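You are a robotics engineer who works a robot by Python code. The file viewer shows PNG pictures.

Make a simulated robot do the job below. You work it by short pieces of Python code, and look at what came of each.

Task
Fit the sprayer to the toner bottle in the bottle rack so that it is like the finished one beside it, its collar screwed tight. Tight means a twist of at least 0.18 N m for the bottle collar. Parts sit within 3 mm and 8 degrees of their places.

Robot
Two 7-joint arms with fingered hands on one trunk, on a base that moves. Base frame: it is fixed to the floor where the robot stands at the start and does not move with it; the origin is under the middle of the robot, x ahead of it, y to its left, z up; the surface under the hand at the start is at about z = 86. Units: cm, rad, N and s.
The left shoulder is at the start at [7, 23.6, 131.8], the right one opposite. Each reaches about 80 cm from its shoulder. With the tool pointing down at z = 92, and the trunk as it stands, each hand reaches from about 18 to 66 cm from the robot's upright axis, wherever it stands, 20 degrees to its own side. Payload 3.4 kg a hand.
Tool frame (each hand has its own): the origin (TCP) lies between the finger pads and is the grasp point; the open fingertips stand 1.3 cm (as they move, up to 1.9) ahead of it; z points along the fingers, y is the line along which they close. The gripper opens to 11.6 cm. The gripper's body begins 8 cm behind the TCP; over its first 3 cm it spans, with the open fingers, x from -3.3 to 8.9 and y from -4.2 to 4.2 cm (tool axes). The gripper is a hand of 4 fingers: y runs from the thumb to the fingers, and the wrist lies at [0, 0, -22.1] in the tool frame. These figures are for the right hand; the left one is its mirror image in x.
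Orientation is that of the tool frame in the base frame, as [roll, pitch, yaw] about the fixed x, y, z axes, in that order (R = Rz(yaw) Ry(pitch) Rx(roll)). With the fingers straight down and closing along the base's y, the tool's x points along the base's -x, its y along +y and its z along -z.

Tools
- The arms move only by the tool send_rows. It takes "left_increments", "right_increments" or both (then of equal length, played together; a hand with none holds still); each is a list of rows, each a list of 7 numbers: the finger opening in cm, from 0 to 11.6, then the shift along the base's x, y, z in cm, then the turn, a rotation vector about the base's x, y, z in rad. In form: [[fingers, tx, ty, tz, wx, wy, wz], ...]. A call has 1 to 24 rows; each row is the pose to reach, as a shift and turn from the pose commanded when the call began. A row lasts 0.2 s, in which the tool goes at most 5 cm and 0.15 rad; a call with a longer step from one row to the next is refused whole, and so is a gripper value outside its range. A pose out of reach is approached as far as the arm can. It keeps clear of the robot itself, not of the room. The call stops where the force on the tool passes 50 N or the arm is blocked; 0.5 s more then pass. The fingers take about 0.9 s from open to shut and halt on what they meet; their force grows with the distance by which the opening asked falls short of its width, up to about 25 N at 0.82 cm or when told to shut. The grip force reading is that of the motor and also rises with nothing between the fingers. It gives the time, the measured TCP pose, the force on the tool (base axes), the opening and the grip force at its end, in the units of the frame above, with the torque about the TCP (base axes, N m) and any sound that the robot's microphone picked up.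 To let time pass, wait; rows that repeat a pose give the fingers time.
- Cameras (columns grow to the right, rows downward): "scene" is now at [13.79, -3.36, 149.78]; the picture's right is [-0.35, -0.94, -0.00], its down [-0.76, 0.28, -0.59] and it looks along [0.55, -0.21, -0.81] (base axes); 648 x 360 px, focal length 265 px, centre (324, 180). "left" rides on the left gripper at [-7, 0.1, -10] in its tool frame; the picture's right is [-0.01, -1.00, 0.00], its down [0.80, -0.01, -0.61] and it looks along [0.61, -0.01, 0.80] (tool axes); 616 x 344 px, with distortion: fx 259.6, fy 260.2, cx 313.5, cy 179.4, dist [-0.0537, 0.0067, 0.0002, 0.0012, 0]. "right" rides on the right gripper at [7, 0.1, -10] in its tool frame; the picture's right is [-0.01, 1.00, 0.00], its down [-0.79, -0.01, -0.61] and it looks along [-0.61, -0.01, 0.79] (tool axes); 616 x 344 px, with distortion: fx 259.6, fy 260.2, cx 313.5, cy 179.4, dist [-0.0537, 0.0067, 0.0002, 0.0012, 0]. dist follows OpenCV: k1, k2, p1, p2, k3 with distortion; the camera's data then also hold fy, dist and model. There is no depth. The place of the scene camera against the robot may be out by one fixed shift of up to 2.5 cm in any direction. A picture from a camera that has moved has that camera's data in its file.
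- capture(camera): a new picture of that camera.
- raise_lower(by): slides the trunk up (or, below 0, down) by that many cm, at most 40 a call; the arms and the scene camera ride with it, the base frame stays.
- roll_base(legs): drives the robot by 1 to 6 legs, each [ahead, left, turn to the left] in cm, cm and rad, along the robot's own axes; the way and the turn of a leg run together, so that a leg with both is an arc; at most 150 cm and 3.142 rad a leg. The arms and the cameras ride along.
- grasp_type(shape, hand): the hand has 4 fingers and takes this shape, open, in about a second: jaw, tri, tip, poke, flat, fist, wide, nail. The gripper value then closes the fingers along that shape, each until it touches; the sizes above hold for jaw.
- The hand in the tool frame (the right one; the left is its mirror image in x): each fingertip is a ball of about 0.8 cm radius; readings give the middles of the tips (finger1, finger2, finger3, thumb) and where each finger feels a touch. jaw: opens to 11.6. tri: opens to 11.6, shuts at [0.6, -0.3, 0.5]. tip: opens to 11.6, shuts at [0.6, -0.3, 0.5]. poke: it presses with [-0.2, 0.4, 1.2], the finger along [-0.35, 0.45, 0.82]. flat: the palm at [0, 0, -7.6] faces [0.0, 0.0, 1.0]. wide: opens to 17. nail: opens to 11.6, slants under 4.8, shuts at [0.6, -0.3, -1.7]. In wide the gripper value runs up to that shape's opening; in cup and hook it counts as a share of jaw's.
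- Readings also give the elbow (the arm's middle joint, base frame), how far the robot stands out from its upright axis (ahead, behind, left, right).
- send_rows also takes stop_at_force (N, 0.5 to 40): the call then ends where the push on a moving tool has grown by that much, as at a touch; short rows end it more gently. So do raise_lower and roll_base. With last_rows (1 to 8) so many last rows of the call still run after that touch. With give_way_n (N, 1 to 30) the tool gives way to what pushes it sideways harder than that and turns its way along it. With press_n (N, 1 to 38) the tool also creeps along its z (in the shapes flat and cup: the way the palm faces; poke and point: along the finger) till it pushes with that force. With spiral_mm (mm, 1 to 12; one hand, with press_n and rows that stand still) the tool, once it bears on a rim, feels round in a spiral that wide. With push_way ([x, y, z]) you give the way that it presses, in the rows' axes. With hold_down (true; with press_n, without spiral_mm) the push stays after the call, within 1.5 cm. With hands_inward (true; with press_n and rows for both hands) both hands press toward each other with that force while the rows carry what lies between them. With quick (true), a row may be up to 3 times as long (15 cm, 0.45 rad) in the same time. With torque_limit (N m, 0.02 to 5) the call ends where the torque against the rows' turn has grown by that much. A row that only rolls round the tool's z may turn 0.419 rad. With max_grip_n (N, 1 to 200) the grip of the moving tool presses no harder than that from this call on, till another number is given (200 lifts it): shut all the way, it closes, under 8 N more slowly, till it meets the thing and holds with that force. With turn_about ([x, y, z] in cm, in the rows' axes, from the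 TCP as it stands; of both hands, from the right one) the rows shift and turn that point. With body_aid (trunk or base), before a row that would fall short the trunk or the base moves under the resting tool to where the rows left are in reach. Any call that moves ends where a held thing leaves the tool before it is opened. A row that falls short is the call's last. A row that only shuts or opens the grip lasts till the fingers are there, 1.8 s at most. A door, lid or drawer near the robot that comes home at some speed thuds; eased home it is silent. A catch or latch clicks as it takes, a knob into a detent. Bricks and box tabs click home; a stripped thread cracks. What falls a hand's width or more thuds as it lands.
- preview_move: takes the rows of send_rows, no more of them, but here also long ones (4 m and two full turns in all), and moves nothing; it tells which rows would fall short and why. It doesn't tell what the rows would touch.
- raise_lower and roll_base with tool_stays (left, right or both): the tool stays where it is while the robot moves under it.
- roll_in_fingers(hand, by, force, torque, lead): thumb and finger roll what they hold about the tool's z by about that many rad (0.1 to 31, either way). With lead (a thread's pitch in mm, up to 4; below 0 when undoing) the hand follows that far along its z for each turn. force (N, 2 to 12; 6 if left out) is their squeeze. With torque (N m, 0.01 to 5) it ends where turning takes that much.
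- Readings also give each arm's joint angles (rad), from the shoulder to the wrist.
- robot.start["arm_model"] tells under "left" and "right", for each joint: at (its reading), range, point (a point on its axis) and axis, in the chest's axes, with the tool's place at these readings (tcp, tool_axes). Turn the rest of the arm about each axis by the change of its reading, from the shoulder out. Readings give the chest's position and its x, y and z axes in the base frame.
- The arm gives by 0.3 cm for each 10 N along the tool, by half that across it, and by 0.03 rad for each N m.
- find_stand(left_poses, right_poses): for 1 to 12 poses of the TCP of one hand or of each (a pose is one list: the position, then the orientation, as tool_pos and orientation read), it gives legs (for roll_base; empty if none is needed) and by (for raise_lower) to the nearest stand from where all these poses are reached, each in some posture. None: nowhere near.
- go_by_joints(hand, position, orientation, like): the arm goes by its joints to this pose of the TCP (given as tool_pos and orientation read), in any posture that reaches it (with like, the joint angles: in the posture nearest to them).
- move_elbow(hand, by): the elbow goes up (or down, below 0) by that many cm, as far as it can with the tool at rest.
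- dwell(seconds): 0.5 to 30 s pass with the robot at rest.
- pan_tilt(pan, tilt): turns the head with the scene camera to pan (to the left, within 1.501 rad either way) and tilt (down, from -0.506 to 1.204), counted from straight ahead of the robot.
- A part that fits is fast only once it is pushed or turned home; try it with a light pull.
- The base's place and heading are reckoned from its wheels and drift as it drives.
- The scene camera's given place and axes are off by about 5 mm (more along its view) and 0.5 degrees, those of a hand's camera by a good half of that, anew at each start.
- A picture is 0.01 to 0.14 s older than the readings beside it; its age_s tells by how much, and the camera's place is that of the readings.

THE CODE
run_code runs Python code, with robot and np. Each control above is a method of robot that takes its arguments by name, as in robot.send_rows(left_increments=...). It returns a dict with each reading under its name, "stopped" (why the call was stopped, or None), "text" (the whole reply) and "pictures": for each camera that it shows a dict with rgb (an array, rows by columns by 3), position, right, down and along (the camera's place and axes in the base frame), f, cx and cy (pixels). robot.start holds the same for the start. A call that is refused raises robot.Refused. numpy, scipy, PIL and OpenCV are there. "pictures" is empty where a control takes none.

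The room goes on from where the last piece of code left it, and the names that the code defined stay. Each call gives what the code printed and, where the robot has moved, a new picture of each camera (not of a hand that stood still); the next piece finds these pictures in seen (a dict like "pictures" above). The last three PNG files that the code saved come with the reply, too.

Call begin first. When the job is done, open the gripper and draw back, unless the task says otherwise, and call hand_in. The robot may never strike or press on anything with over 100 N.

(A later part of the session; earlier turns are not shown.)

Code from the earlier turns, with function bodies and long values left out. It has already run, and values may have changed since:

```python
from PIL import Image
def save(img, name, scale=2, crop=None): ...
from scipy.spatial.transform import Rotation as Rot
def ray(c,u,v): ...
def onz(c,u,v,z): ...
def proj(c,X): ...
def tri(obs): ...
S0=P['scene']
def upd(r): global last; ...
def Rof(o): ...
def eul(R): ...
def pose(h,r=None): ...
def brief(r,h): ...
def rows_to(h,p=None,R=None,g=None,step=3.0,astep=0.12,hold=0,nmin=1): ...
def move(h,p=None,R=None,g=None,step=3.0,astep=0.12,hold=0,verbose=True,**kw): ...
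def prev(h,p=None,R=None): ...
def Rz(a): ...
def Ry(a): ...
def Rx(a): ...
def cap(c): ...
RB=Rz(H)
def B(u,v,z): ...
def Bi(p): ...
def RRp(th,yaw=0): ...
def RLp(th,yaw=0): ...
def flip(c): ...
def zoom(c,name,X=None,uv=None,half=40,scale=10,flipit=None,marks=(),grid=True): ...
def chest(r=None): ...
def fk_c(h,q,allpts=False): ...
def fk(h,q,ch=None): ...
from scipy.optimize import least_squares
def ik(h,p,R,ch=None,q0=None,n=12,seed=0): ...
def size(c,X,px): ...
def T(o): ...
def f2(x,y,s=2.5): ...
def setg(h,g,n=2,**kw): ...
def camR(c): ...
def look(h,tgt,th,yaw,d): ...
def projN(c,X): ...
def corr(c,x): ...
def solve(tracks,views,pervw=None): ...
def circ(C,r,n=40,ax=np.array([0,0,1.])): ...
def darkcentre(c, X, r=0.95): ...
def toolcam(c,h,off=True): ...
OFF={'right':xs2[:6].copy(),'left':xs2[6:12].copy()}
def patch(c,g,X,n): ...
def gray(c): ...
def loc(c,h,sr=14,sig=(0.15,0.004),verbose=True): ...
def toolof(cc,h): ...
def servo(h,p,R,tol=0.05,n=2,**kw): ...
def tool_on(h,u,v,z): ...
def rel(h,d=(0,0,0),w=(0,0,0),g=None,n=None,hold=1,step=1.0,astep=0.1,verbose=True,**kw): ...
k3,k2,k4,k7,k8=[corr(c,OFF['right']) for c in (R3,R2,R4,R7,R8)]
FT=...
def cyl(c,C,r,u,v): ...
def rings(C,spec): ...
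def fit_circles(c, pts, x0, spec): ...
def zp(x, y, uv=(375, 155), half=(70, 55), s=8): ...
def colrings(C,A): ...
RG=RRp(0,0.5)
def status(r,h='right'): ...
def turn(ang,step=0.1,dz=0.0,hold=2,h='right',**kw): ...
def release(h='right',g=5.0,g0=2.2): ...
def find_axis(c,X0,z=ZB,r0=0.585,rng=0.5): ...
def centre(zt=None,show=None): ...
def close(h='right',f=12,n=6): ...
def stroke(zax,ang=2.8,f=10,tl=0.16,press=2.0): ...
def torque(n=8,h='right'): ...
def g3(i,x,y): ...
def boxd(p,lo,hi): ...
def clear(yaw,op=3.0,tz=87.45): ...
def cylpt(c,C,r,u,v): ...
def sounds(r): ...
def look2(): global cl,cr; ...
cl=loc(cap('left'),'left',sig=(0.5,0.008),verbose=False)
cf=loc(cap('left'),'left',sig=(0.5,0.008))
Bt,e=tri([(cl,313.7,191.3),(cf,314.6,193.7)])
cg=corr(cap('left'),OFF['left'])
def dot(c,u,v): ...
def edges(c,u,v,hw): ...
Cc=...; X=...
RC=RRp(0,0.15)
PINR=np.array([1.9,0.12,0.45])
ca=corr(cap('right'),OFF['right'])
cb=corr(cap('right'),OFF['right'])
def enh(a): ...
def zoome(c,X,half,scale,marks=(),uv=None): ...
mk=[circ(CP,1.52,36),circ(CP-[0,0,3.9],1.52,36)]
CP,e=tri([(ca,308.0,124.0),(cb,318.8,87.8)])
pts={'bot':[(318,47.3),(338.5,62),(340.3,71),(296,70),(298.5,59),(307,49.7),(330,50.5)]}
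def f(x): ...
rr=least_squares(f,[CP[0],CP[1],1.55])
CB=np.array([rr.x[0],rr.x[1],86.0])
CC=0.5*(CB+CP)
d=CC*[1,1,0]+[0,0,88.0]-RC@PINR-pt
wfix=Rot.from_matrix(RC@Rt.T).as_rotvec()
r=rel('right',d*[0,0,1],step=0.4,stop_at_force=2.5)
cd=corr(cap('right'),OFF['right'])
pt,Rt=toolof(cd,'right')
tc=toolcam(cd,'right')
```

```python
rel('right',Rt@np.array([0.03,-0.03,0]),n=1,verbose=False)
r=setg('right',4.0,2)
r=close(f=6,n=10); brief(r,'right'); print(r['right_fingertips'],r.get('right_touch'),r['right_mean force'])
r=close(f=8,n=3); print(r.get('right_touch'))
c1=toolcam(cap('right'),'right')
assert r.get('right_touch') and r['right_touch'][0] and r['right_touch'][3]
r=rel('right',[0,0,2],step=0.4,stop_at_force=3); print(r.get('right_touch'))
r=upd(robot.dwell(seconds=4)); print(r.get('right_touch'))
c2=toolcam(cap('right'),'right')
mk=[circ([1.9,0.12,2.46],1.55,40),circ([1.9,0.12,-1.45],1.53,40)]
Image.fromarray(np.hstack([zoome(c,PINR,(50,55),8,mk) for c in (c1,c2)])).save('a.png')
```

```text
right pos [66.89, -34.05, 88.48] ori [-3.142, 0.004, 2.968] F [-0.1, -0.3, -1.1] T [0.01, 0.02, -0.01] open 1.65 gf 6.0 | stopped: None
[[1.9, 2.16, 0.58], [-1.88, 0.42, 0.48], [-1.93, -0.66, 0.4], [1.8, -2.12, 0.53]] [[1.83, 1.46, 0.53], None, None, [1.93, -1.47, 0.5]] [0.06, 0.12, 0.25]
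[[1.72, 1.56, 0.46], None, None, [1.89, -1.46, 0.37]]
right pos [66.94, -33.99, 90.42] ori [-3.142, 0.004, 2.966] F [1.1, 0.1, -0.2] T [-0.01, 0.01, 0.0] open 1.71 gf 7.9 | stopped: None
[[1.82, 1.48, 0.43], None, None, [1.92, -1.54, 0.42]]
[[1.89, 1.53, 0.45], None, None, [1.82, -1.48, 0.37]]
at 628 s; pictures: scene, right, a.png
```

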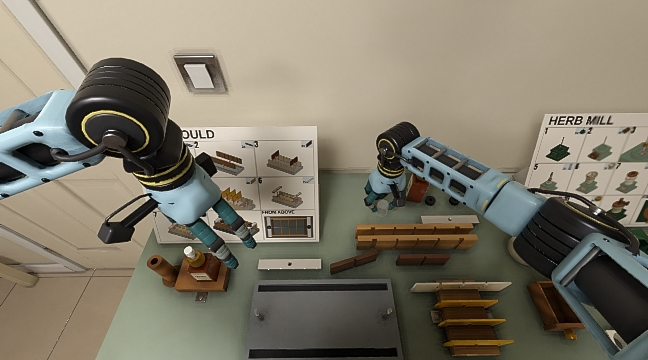

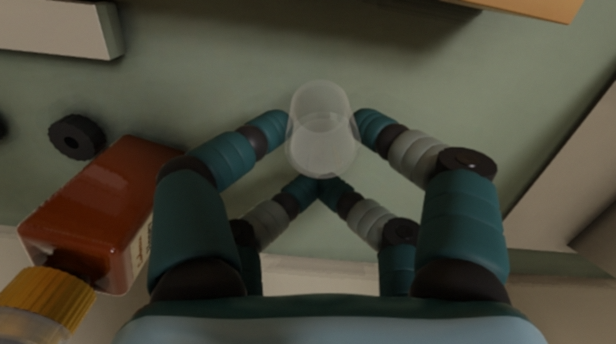

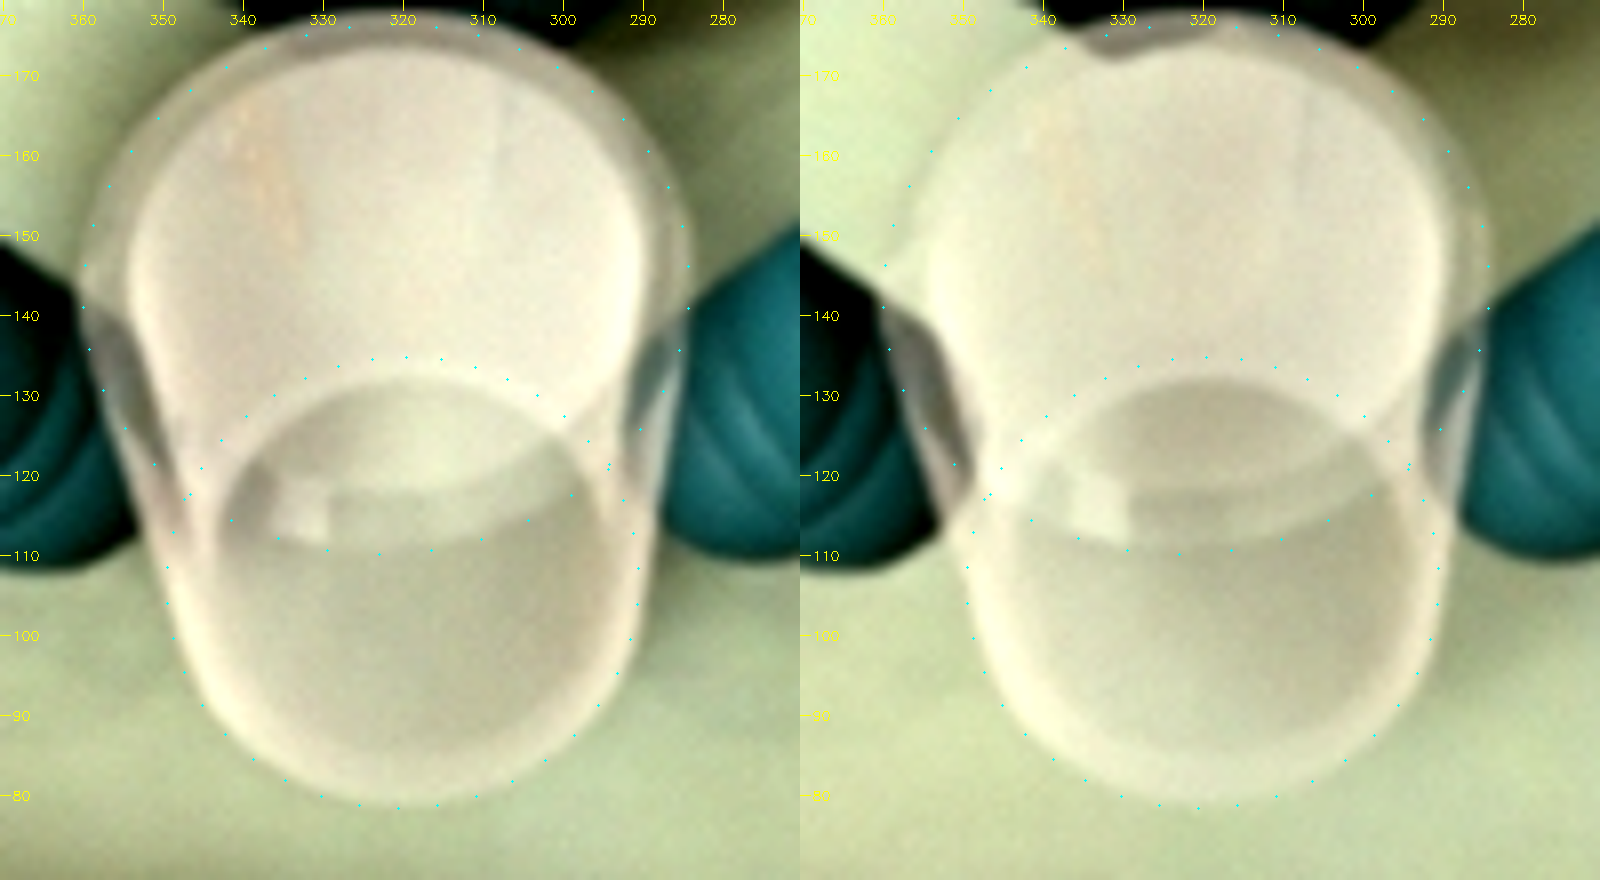

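```python
r=rel('right',B(-1,1,16),step=1.5); print(r.get('right_touch'))
r=move('right',B(57,-12,108),RG,step=2.5); print(r.get('right_touch'))
r=upd(robot.roll_base(legs=[[-12,0,0],[0,38,0]]))
print(r['robot x, y, heading'],Bi([*r['robot x, y, heading'][:2],0]),r['stopped'],r.get('right_touch'))
print(Bi(pose('left')[0]),Bi(pose('right')[0]))
OBS_L=(B(56-12*np.cos(-1.07),31.3-12*np.sin(-1.07),101.0),RLp(0.75,-1.07))
r=move('left',OBS_L[0]+B(-2,6,6),OBS_L[1],verbose=False)
r=move('left',*OBS_L,step=2)
CB_T=np.array([1.87,0.09,2.46])
AXM=B(56.06,31.31,0)
r=move('right',AXM+[0,0,105]-RG@CB_T,RG,step=2,verbose=False)
cr=servo('right',AXM+[0,0,102]-RG@CB_T,RG,n=0)
cr=loc(cap('right'),'right',sig=(0.5,0.008)); pt,Rt=toolof(cr,'right')
d=AXM+[0,0,101.8]-RG@CB_T-pt
rel('right',d*[1,1,0],w=Rot.from_matrix(RG@Rt.T).as_rotvec(),verbose=False)
rel('right',d*[0,0,1],step=0.8,hold=2)
def look3(zb):
    global cl,cr,pt,Rt
    cl=loc(cap('left'),'left',sig=(0.5,0.008),verbose=False); cr=loc(cap('right'),'right',sig=(0.5,0.008),verbose=False)
    pt,Rt=toolof(cr,'right'); print('cap bottom by hand',Bi(pt+Rt@CB_T),Bi(AXM))
    mk=[circ(AXM+[0,0,zb],1.53,40),circ(AXM+[0,0,zb+3.9],1.53,40),circ(AXM+[0,0,100.95],0.78,24),circ(AXM+[0,0,98.3],1.23,30)]
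    a=zoom(cl,'a.png',X=AXM+[0,0,zb/2+50.5],half=(30,52),scale=10,marks=mk)
    b=zoom(cr,'a.png',X=AXM+[0,0,zb+1.0],half=(48,65),scale=8,marks=mk)
    Image.fromarray(np.hstack([a,b])).save('a.png')
look3(101.8)
```

```text
right pos [66.36, -32.8, 106.49] ori [-3.142, 0.006, 2.966] F [0.2, -0.3, 0.1] T [0.02, -0.01, -0.02] open 1.65 gf 8.0 | stopped: None
[[1.87, 1.5, 0.53], None, None, [1.91, -1.47, 0.47]]
right pos [50.02, -29.56, 107.97] ori [-3.133, -0.001, -2.968] F [0.9, 0.2, -0.3] T [0.01, 0.01, 0.0] open 1.65 gf 8.1 | stopped: None
[[1.78, 1.55, 0.48], None, None, [1.88, -1.6, 0.4]]
[21.84, 38.56, -0.334] [ 8.384 43.515  0.   ] None [[1.82, 1.52, 0.53], None, None, [1.87, -1.52, 0.46]]
[ 42.569  59.814 114.07 ] [ 45.38   25.917 107.96 ]
left pos [61.01, 23.7, 101.17] ori [3.135, -0.753, -1.389] F [-0.1, 0.6, 0.5] T [0.03, -0.03, 0.0] open 11.59 gf 0.0 | stopped: None
  servo err [ 0.542 -0.275 -2.908] [ 0.002 -0.002 -0.007]
loc right 53 shift(bench) [-0.183  0.192  0.025] rot [ 0.     0.006 -0.005] med px 0.10002519793560793
right pos [65.27, 11.6, 104.29] ori [3.136, 0.002, -2.973] F [-0.3, 0.3, 0.0] T [-0.03, -0.02, 0.01] open 1.65 gf 8.4 | stopped: None
cap bottom by hand [ 56.027  31.32  101.794] [56.06 31.31  0.  ]
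at 645 s; pictures: scene, right, left, a.png
```

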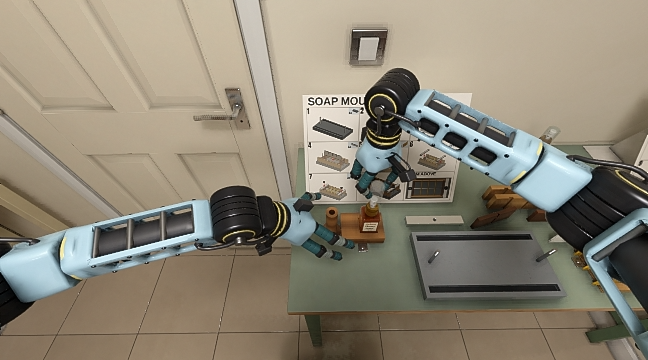

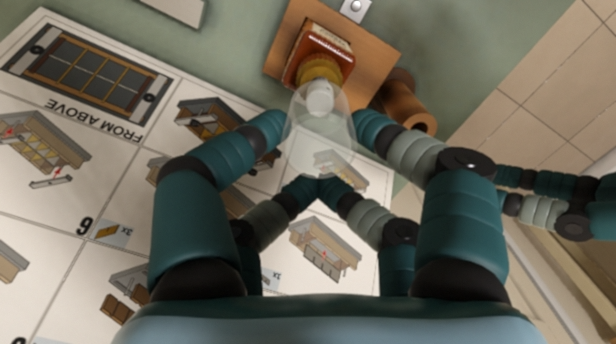

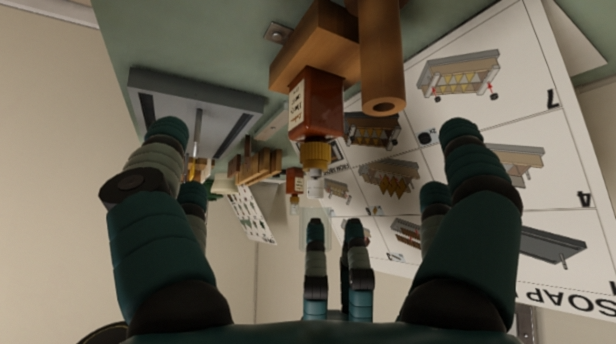

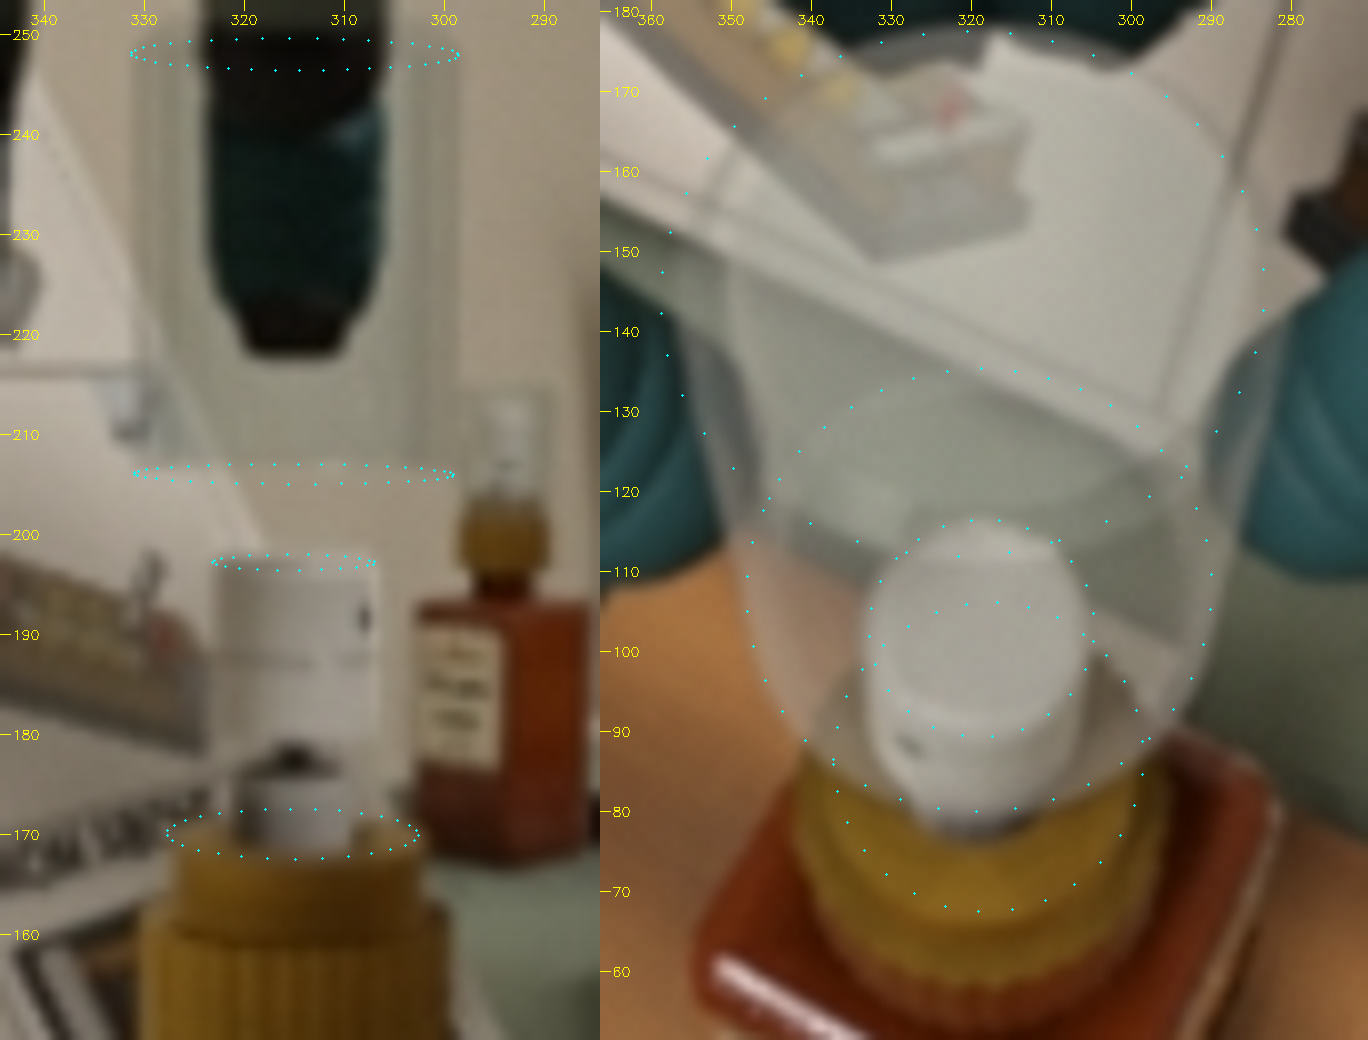

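```python
r=rel('right',[0,0,-3.3],step=0.3,stop_at_force=2.5,hold=2); print(r.get('right_touch'))
look3(98.62)
```

```text
right pos [65.05, 11.68, 101.01] ori [3.136, 0.002, -2.973] F [0.4, 0.7, -0.3] T [-0.01, -0.01, -0.01] open 1.65 gf 8.2 | stopped: None
[[1.8, 1.49, 0.41], None, None, [1.93, -1.61, 0.48]]
cap bottom by hand [55.962 31.347 98.473] [56.06 31.31  0.  ]
at 648 s; pictures: scene, right, a.png
```

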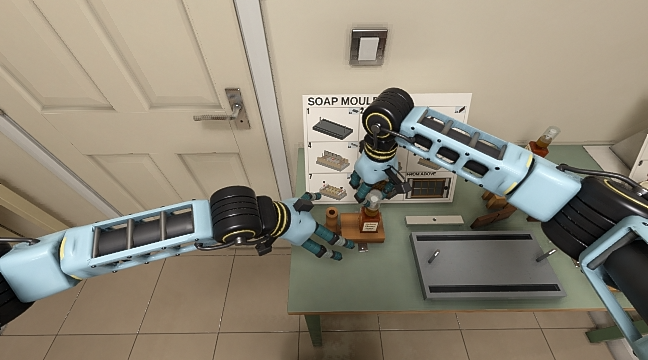

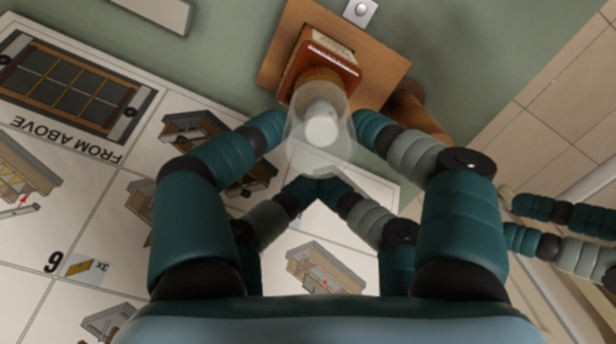

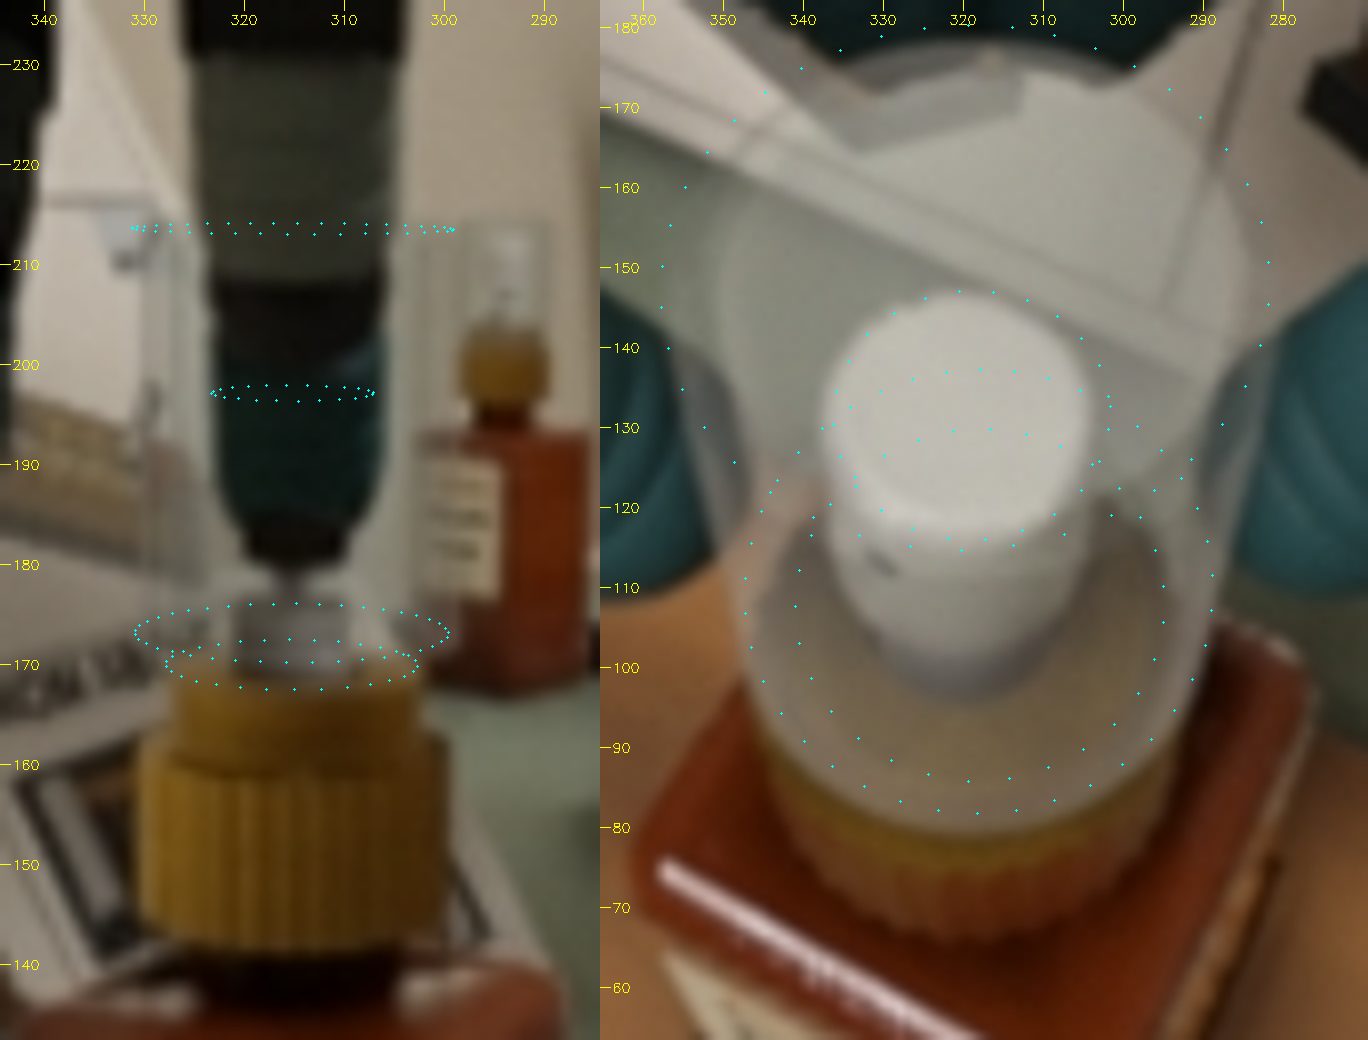

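```python
rel('right',Rt@np.array([-0.08,0.03,0]),n=1,hold=2,verbose=False)
r=rel('right',[0,0,-1.15],n=23,stop_at_force=4); sounds(r)
r=upd(robot.dwell(seconds=1)); print(r['right_mean force'],r['right_touch'],r['right_tool_pos']); sounds(r)
look3(97.5)
```

```text
right pos [65.3, 11.86, 100.07] ori [3.137, 0.002, -2.973] F [-1.0, -0.4, 3.3] T [-0.01, 0.08, -0.02] open 1.65 gf 8.1 | stopped: None
[-0.97, -0.26, 3.53] [[1.77, 1.52, 0.31], None, None, [1.87, -1.62, 0.47]] [65.3, 11.86, 100.06]
cap bottom by hand [56.136 31.596 97.301] [56.06 31.31  0.  ]
at 655 s; pictures: scene, right, a.png
```

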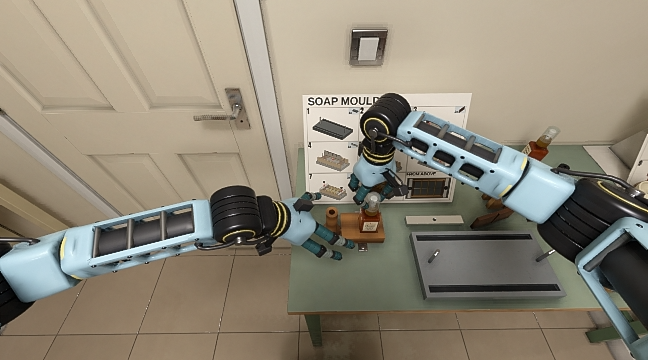

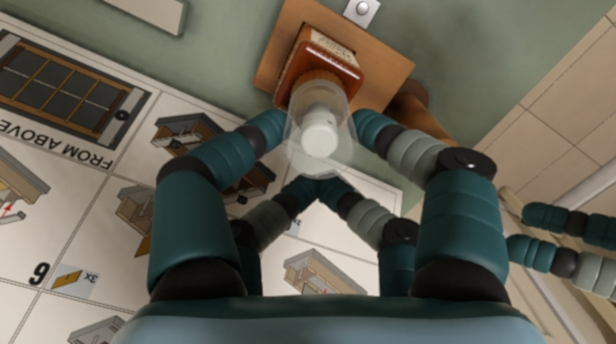

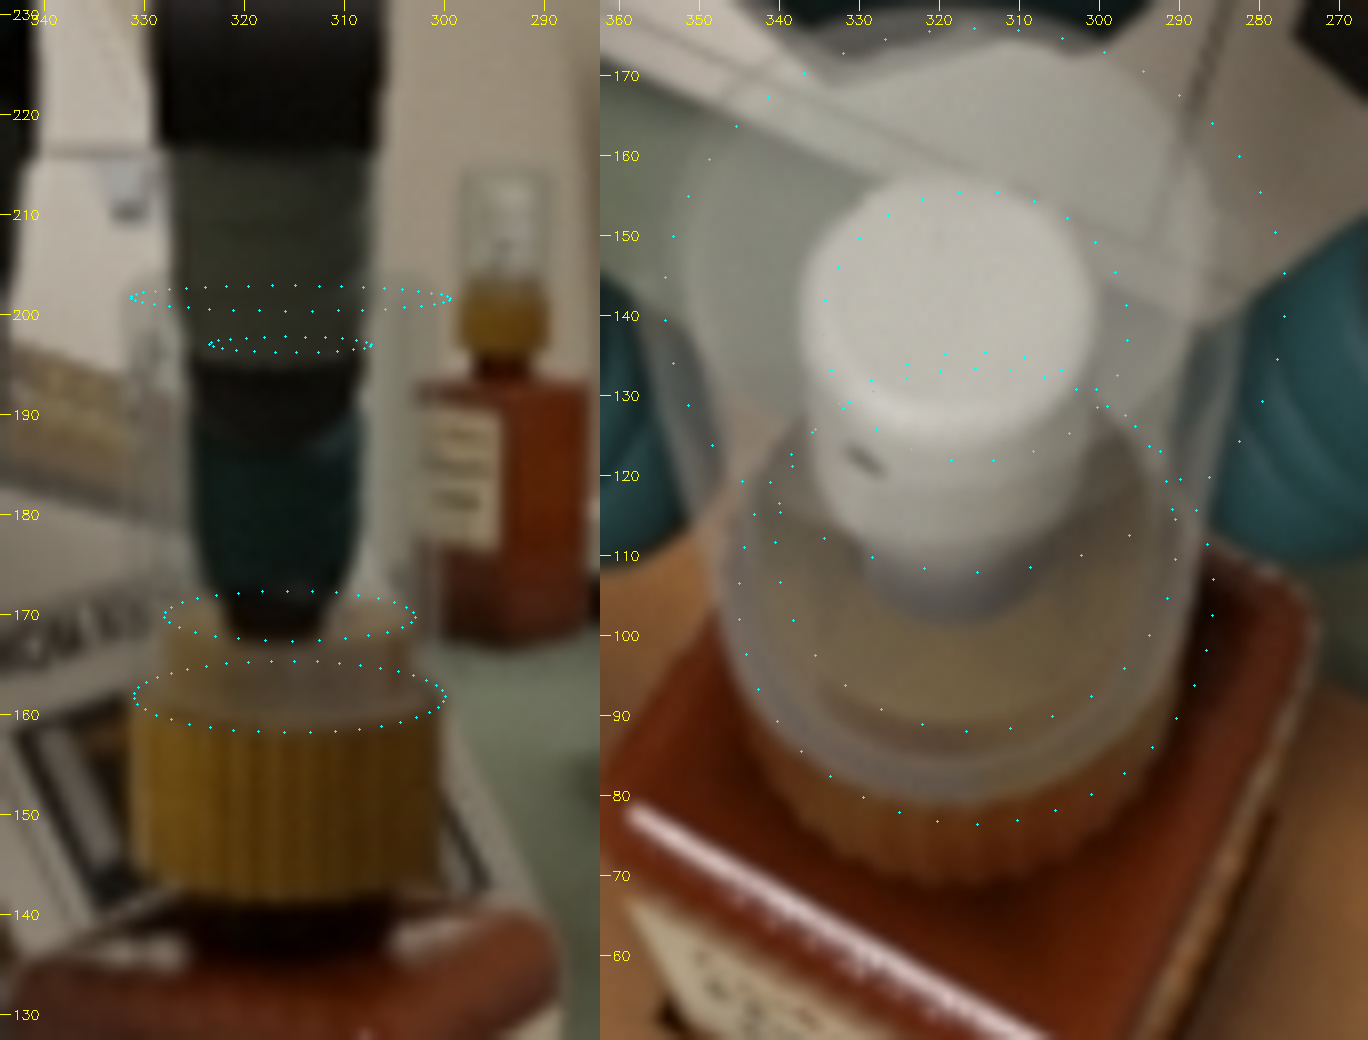

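```python
r=close(f=15,n=3)
r=upd(robot.send_rows(right_increments=[[0,0,0,0,0,0,0]]*12,press_n=10)); brief(r,'right'); sounds(r); print(r.get('right_mean force'),r['right_touch'])
look3(97.5)
```

```text
right pos [65.26, 11.73, 99.8] ori [-3.142, 0.006, -2.972] F [-1.3, -1.2, 8.3] T [-0.01, 0.17, 0.03] open 1.7 gf 15.3 | stopped: None
   >> heard: snap
[-1.22, -0.71, 8.58] [[1.79, 1.45, 0.33], None, None, [1.9, -1.58, 0.37]]
cap bottom by hand [56.112 31.553 97.192] [56.06 31.31  0.  ]
at 658 s; pictures: scene, a.png
```

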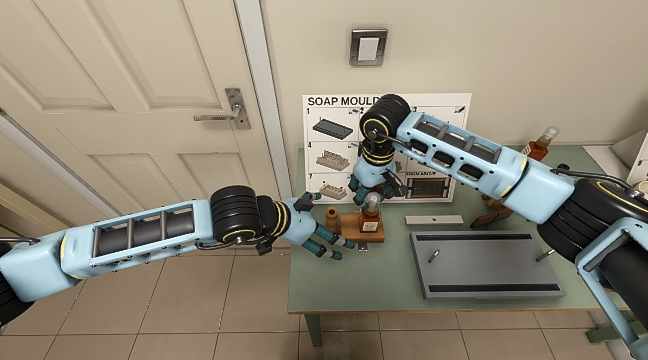

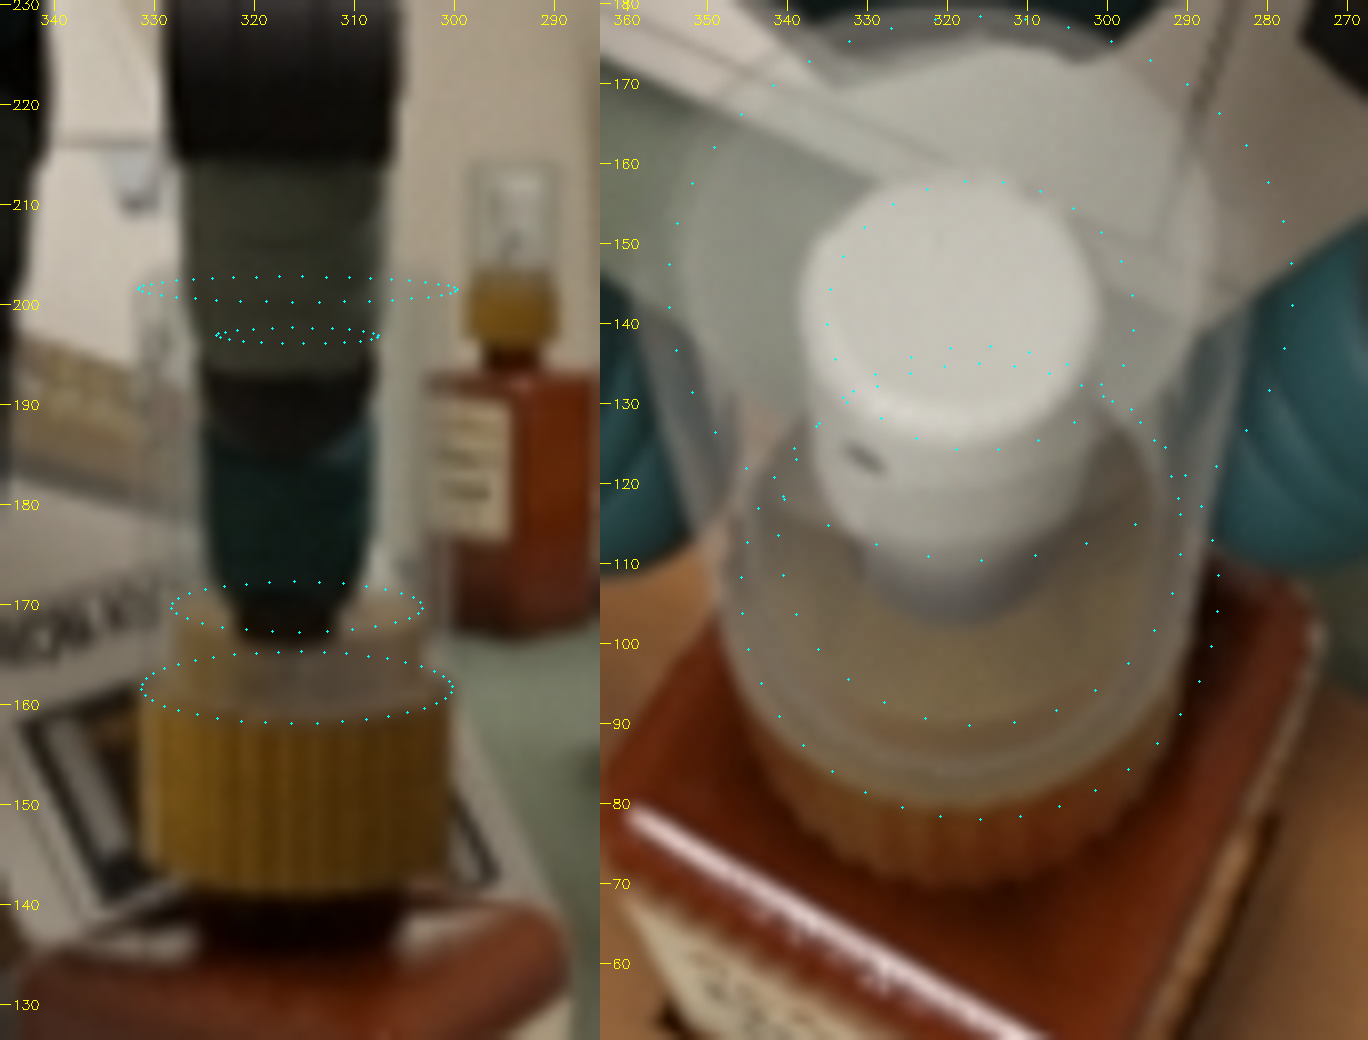

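```python
r=rel('right',[0,0,0.25],n=3); sounds(r)
r=upd(robot.send_rows(right_increments=[[0,0,0,0,0,0,0]]*3,max_grip_n=7)); print(r['right_mean force'])
r=release(g=5.4); brief(r,'right'); sounds(r)
r=rel('right',[0,0,9],step=1.0); sounds(r)
cl=loc(cap('left'),'left',sig=(0.5,0.008),verbose=False)
r=move('left',OBS_L[0]+B(-4,8,10),OBS_L[1],verbose=False)
r=move('left',B(42,64,114),RLp(0,-0.7),verbose=False)
r=move('right',B(50,28,109),RRp(0.3,0.5),g=11.6,verbose=False)
r=move('right',B(56.06,31.3,0)+B(-7.7*np.cos(.5),-7.7*np.sin(.5),104.1),RRp(0.5,0.5),step=1.5,hold=2)
cm=loc(cap('right'),'right',sig=(0.5,0.008))
MT=AXM+[0,0,100.93]
spec=[(0,0.8),(-1.6,0.8),(-2.58,1.25),(-3.39,1.53),(-5.1,1.53),(0.54,1.53)]
a=zoom(k3,'a.png',X=FT+[0,0,-2.8],half=(30,48),scale=9,marks=rings(FT,spec))
b=zoom(cm,'a.png',X=MT+[0,0,-2.8],half=(30,48),scale=9,marks=rings(MT,spec))
c=zoom(cl,'a.png',X=MT+[0,0,-2.8],half=(30,48),scale=9,marks=rings(MT,spec))
Image.fromarray(np.hstack([a,b,c])).save('a.png')
```

```text
right pos [65.25, 11.73, 99.83] ori [-3.142, 0.006, -2.972] F [-0.4, -0.4, 7.1] T [-0.05, 0.14, 0.0] open 1.7 gf 15.1 | stopped: None
[-0.8, -0.62, 6.34]
right pos [65.3, 11.59, 99.85] ori [-3.141, 0.01, -2.973] F [0.6, -0.2, 0.8] T [0.01, -0.04, 0.01] open 5.4 gf 0.1 | stopped: None
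right pos [65.42, 11.72, 108.72] ori [-3.141, 0.01, -2.973] F [0.2, 0.3, 0.4] T [-0.01, 0.01, -0.01] open 5.4 gf 0.0 | stopped: None
right pos [55.44, 10.52, 104.05] ori [3.135, 0.497, -2.971] F [1.2, 0.9, 0.2] T [0.0, -0.04, 0.02] open 11.55 gf 0.1 | stopped: None
loc right 67 shift(bench) [-0.325  0.107  0.077] rot [ 0.001  0.006 -0.001] med px 0.049268135356626885
at 674 s; pictures: scene, right, left, a.png
```

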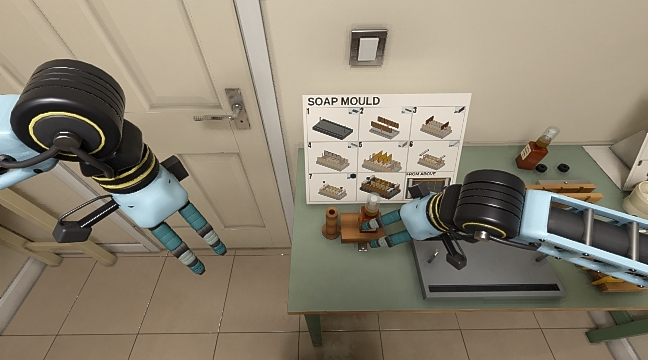

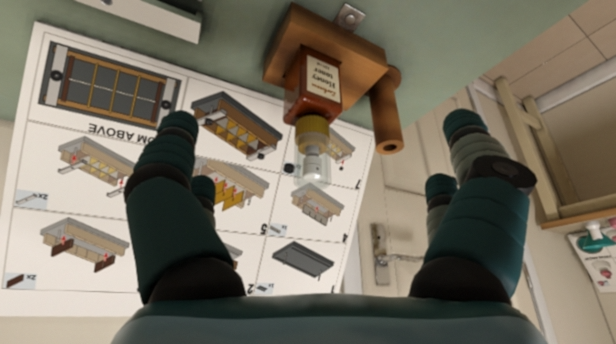

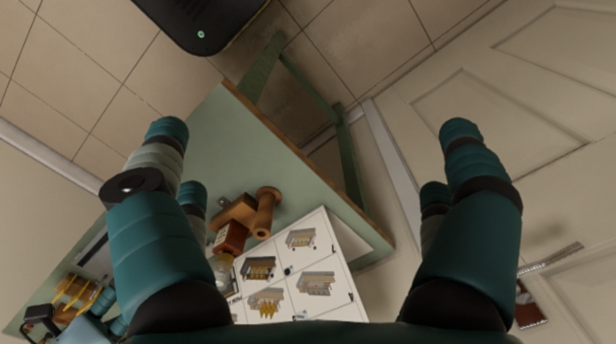

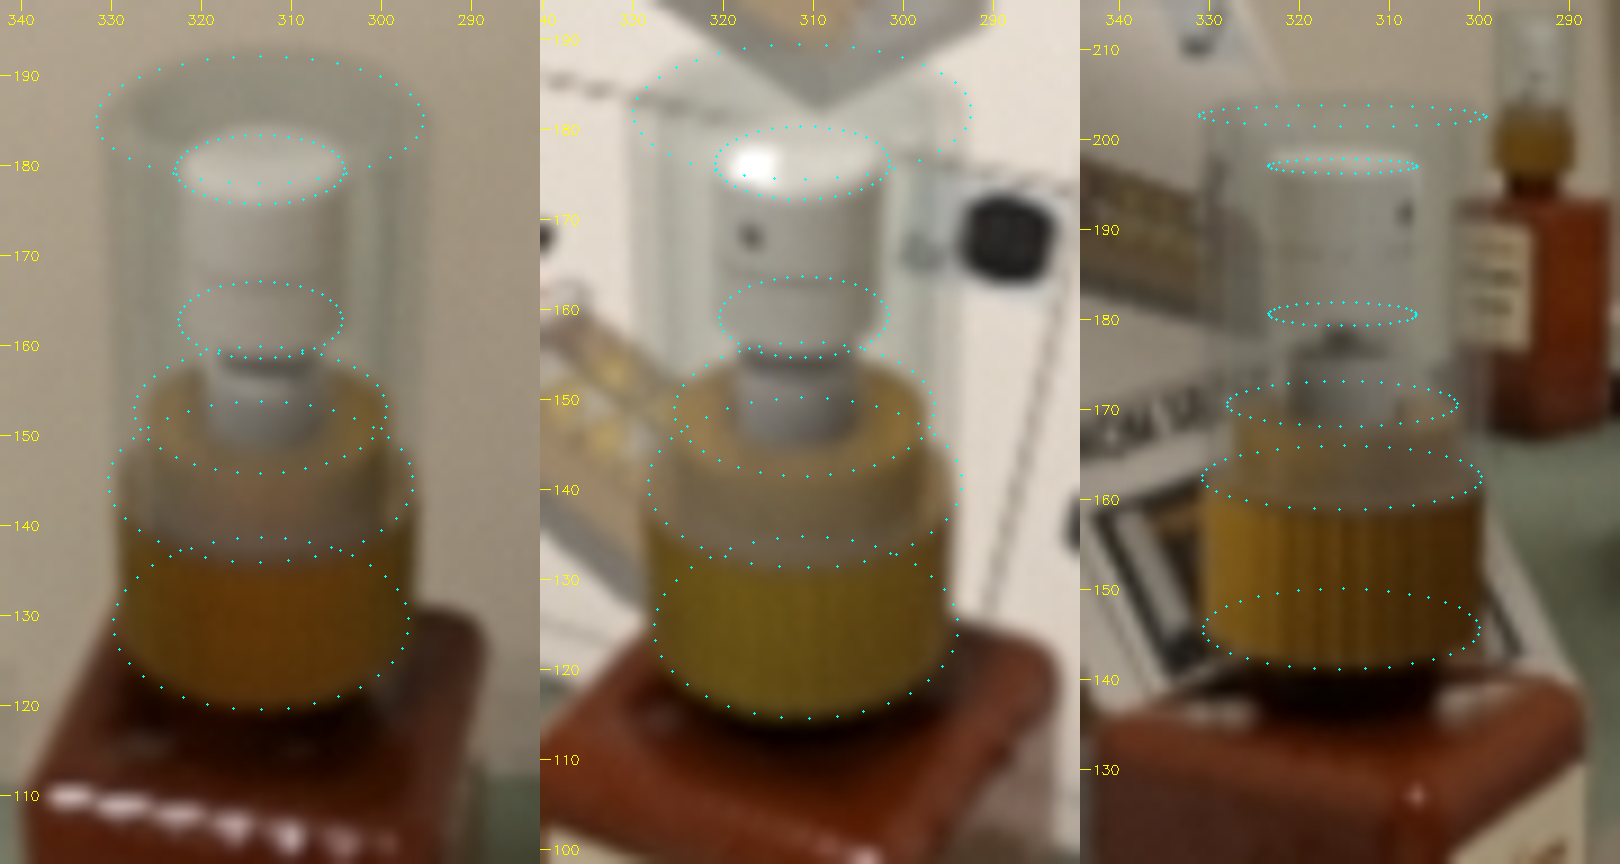

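```python
def onplane(c,u,v,P0,n):
    p,d=ray(c,u,v); return p+d*((P0-p)@n)/(d@n)
n=RB@np.array([np.cos(1.335),np.sin(1.335),0]); Cc=onz(cg,314.0,203.2,100.45)
print('finished: button top over label top',[round(Cc[2]-onplane(cg,*q,Cc+2.15*n,n)[2],2) for q in ((338.3,144.3),(316.8,130.7))])
n=RB@np.array([-1.,0,0]); Cc=onz(cf,314.9,193.7,100.945)
print('mine:',[round(Cc[2]-onplane(cf,*q,Cc+2.15*n,n)[2],2) for q in ((329.3,104.4),(289.5,110))])
r=move('right',B(44,18,114),RRp(0.1,0.5),verbose=False)
r=move('right',B(38,6,118),RRp(0,0.5),verbose=False)
r=move('left',B(38,74,118),RLp(0,-0.5),verbose=False)
r=upd(robot.roll_base(legs=[[-8,0,0],[0,-43.5,0]]))
print(r['robot x, y, heading'],r['stopped'])
r=upd(robot.pan_tilt(pan=-0.03,tilt=0.937))
r=upd(robot.dwell(seconds=3)); print(r['text'])
SE=cap('scene')
save(np.vstack([S0['rgb'],SE['rgb']]),'a.png',2.2)
```

```text
finished: button top over label top [np.float64(7.06), np.float64(7.04)]
mine: [np.float64(6.79), np.float64(6.83)]
[-0.53, 0.42, -0.331] None
clock: 686.8
left_tool_pos: [37.28, 20.0, 117.91]
left_orientation: [-3.14, -0.001, -0.82]
left_wrist_force: [0.8, -0.9, -0.3]
left_mean force: [0.16, -0.22, 0.09]
left_wrist_torque: [0.0, -0.01, 0.02]
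left_opening: 11.59
left_finger_force: 0.1
left_shape: tip
left_fingertips: [[-1.88, 6.63, 0.51], [1.89, 6.66, 0.51], [1.88, -6.62, 0.47], [-1.81, -6.63, 0.5]]
left_joint angles: [1.312, 1.682, -0.993, 2.475, -1.302, 1.747, 1.911]
left_elbow: [22.53, 46.2, 134.08]
right_tool_pos: [15.64, -44.56, 118.06]
right_orientation: [3.141, 0.002, -2.963]
right_wrist_force: [-0.4, 0.3, 0.3]
right_mean force: [0.08, 0.16, 0.08]
right_wrist_torque: [0.03, 0.02, 0.0]
right_opening: 11.55
right_finger_force: 0.0
right_shape: tip
right_fingertips: [[1.9, 6.54, 0.36], [-1.89, 6.58, 0.53], [-1.87, -6.53, 0.33], [1.83, -6.61, 0.44]]
right_joint angles: [1.025, 1.881, -0.789, 2.358, -1.276, 1.634, 1.607]
right_elbow: [-14.54, -48.12, 137.27]
trunk travel left (down, up): [-83.0, 11.0]
robot x, y, heading: [-0.53, 0.42, -0.331]
stands out: [36.0, 26.3, 57.8, 57.4]
chest position: [-0.36, -0.02, 132.36]
chest axes: [[0.9444, -0.3288, -0.001], [0.3288, 0.9444, 0.0001], [0.0009, -0.0004, 1.0]]
head pan, tilt: [-0.03, 0.937]
at 687 s; pictures: scene, right, left, a.png
```

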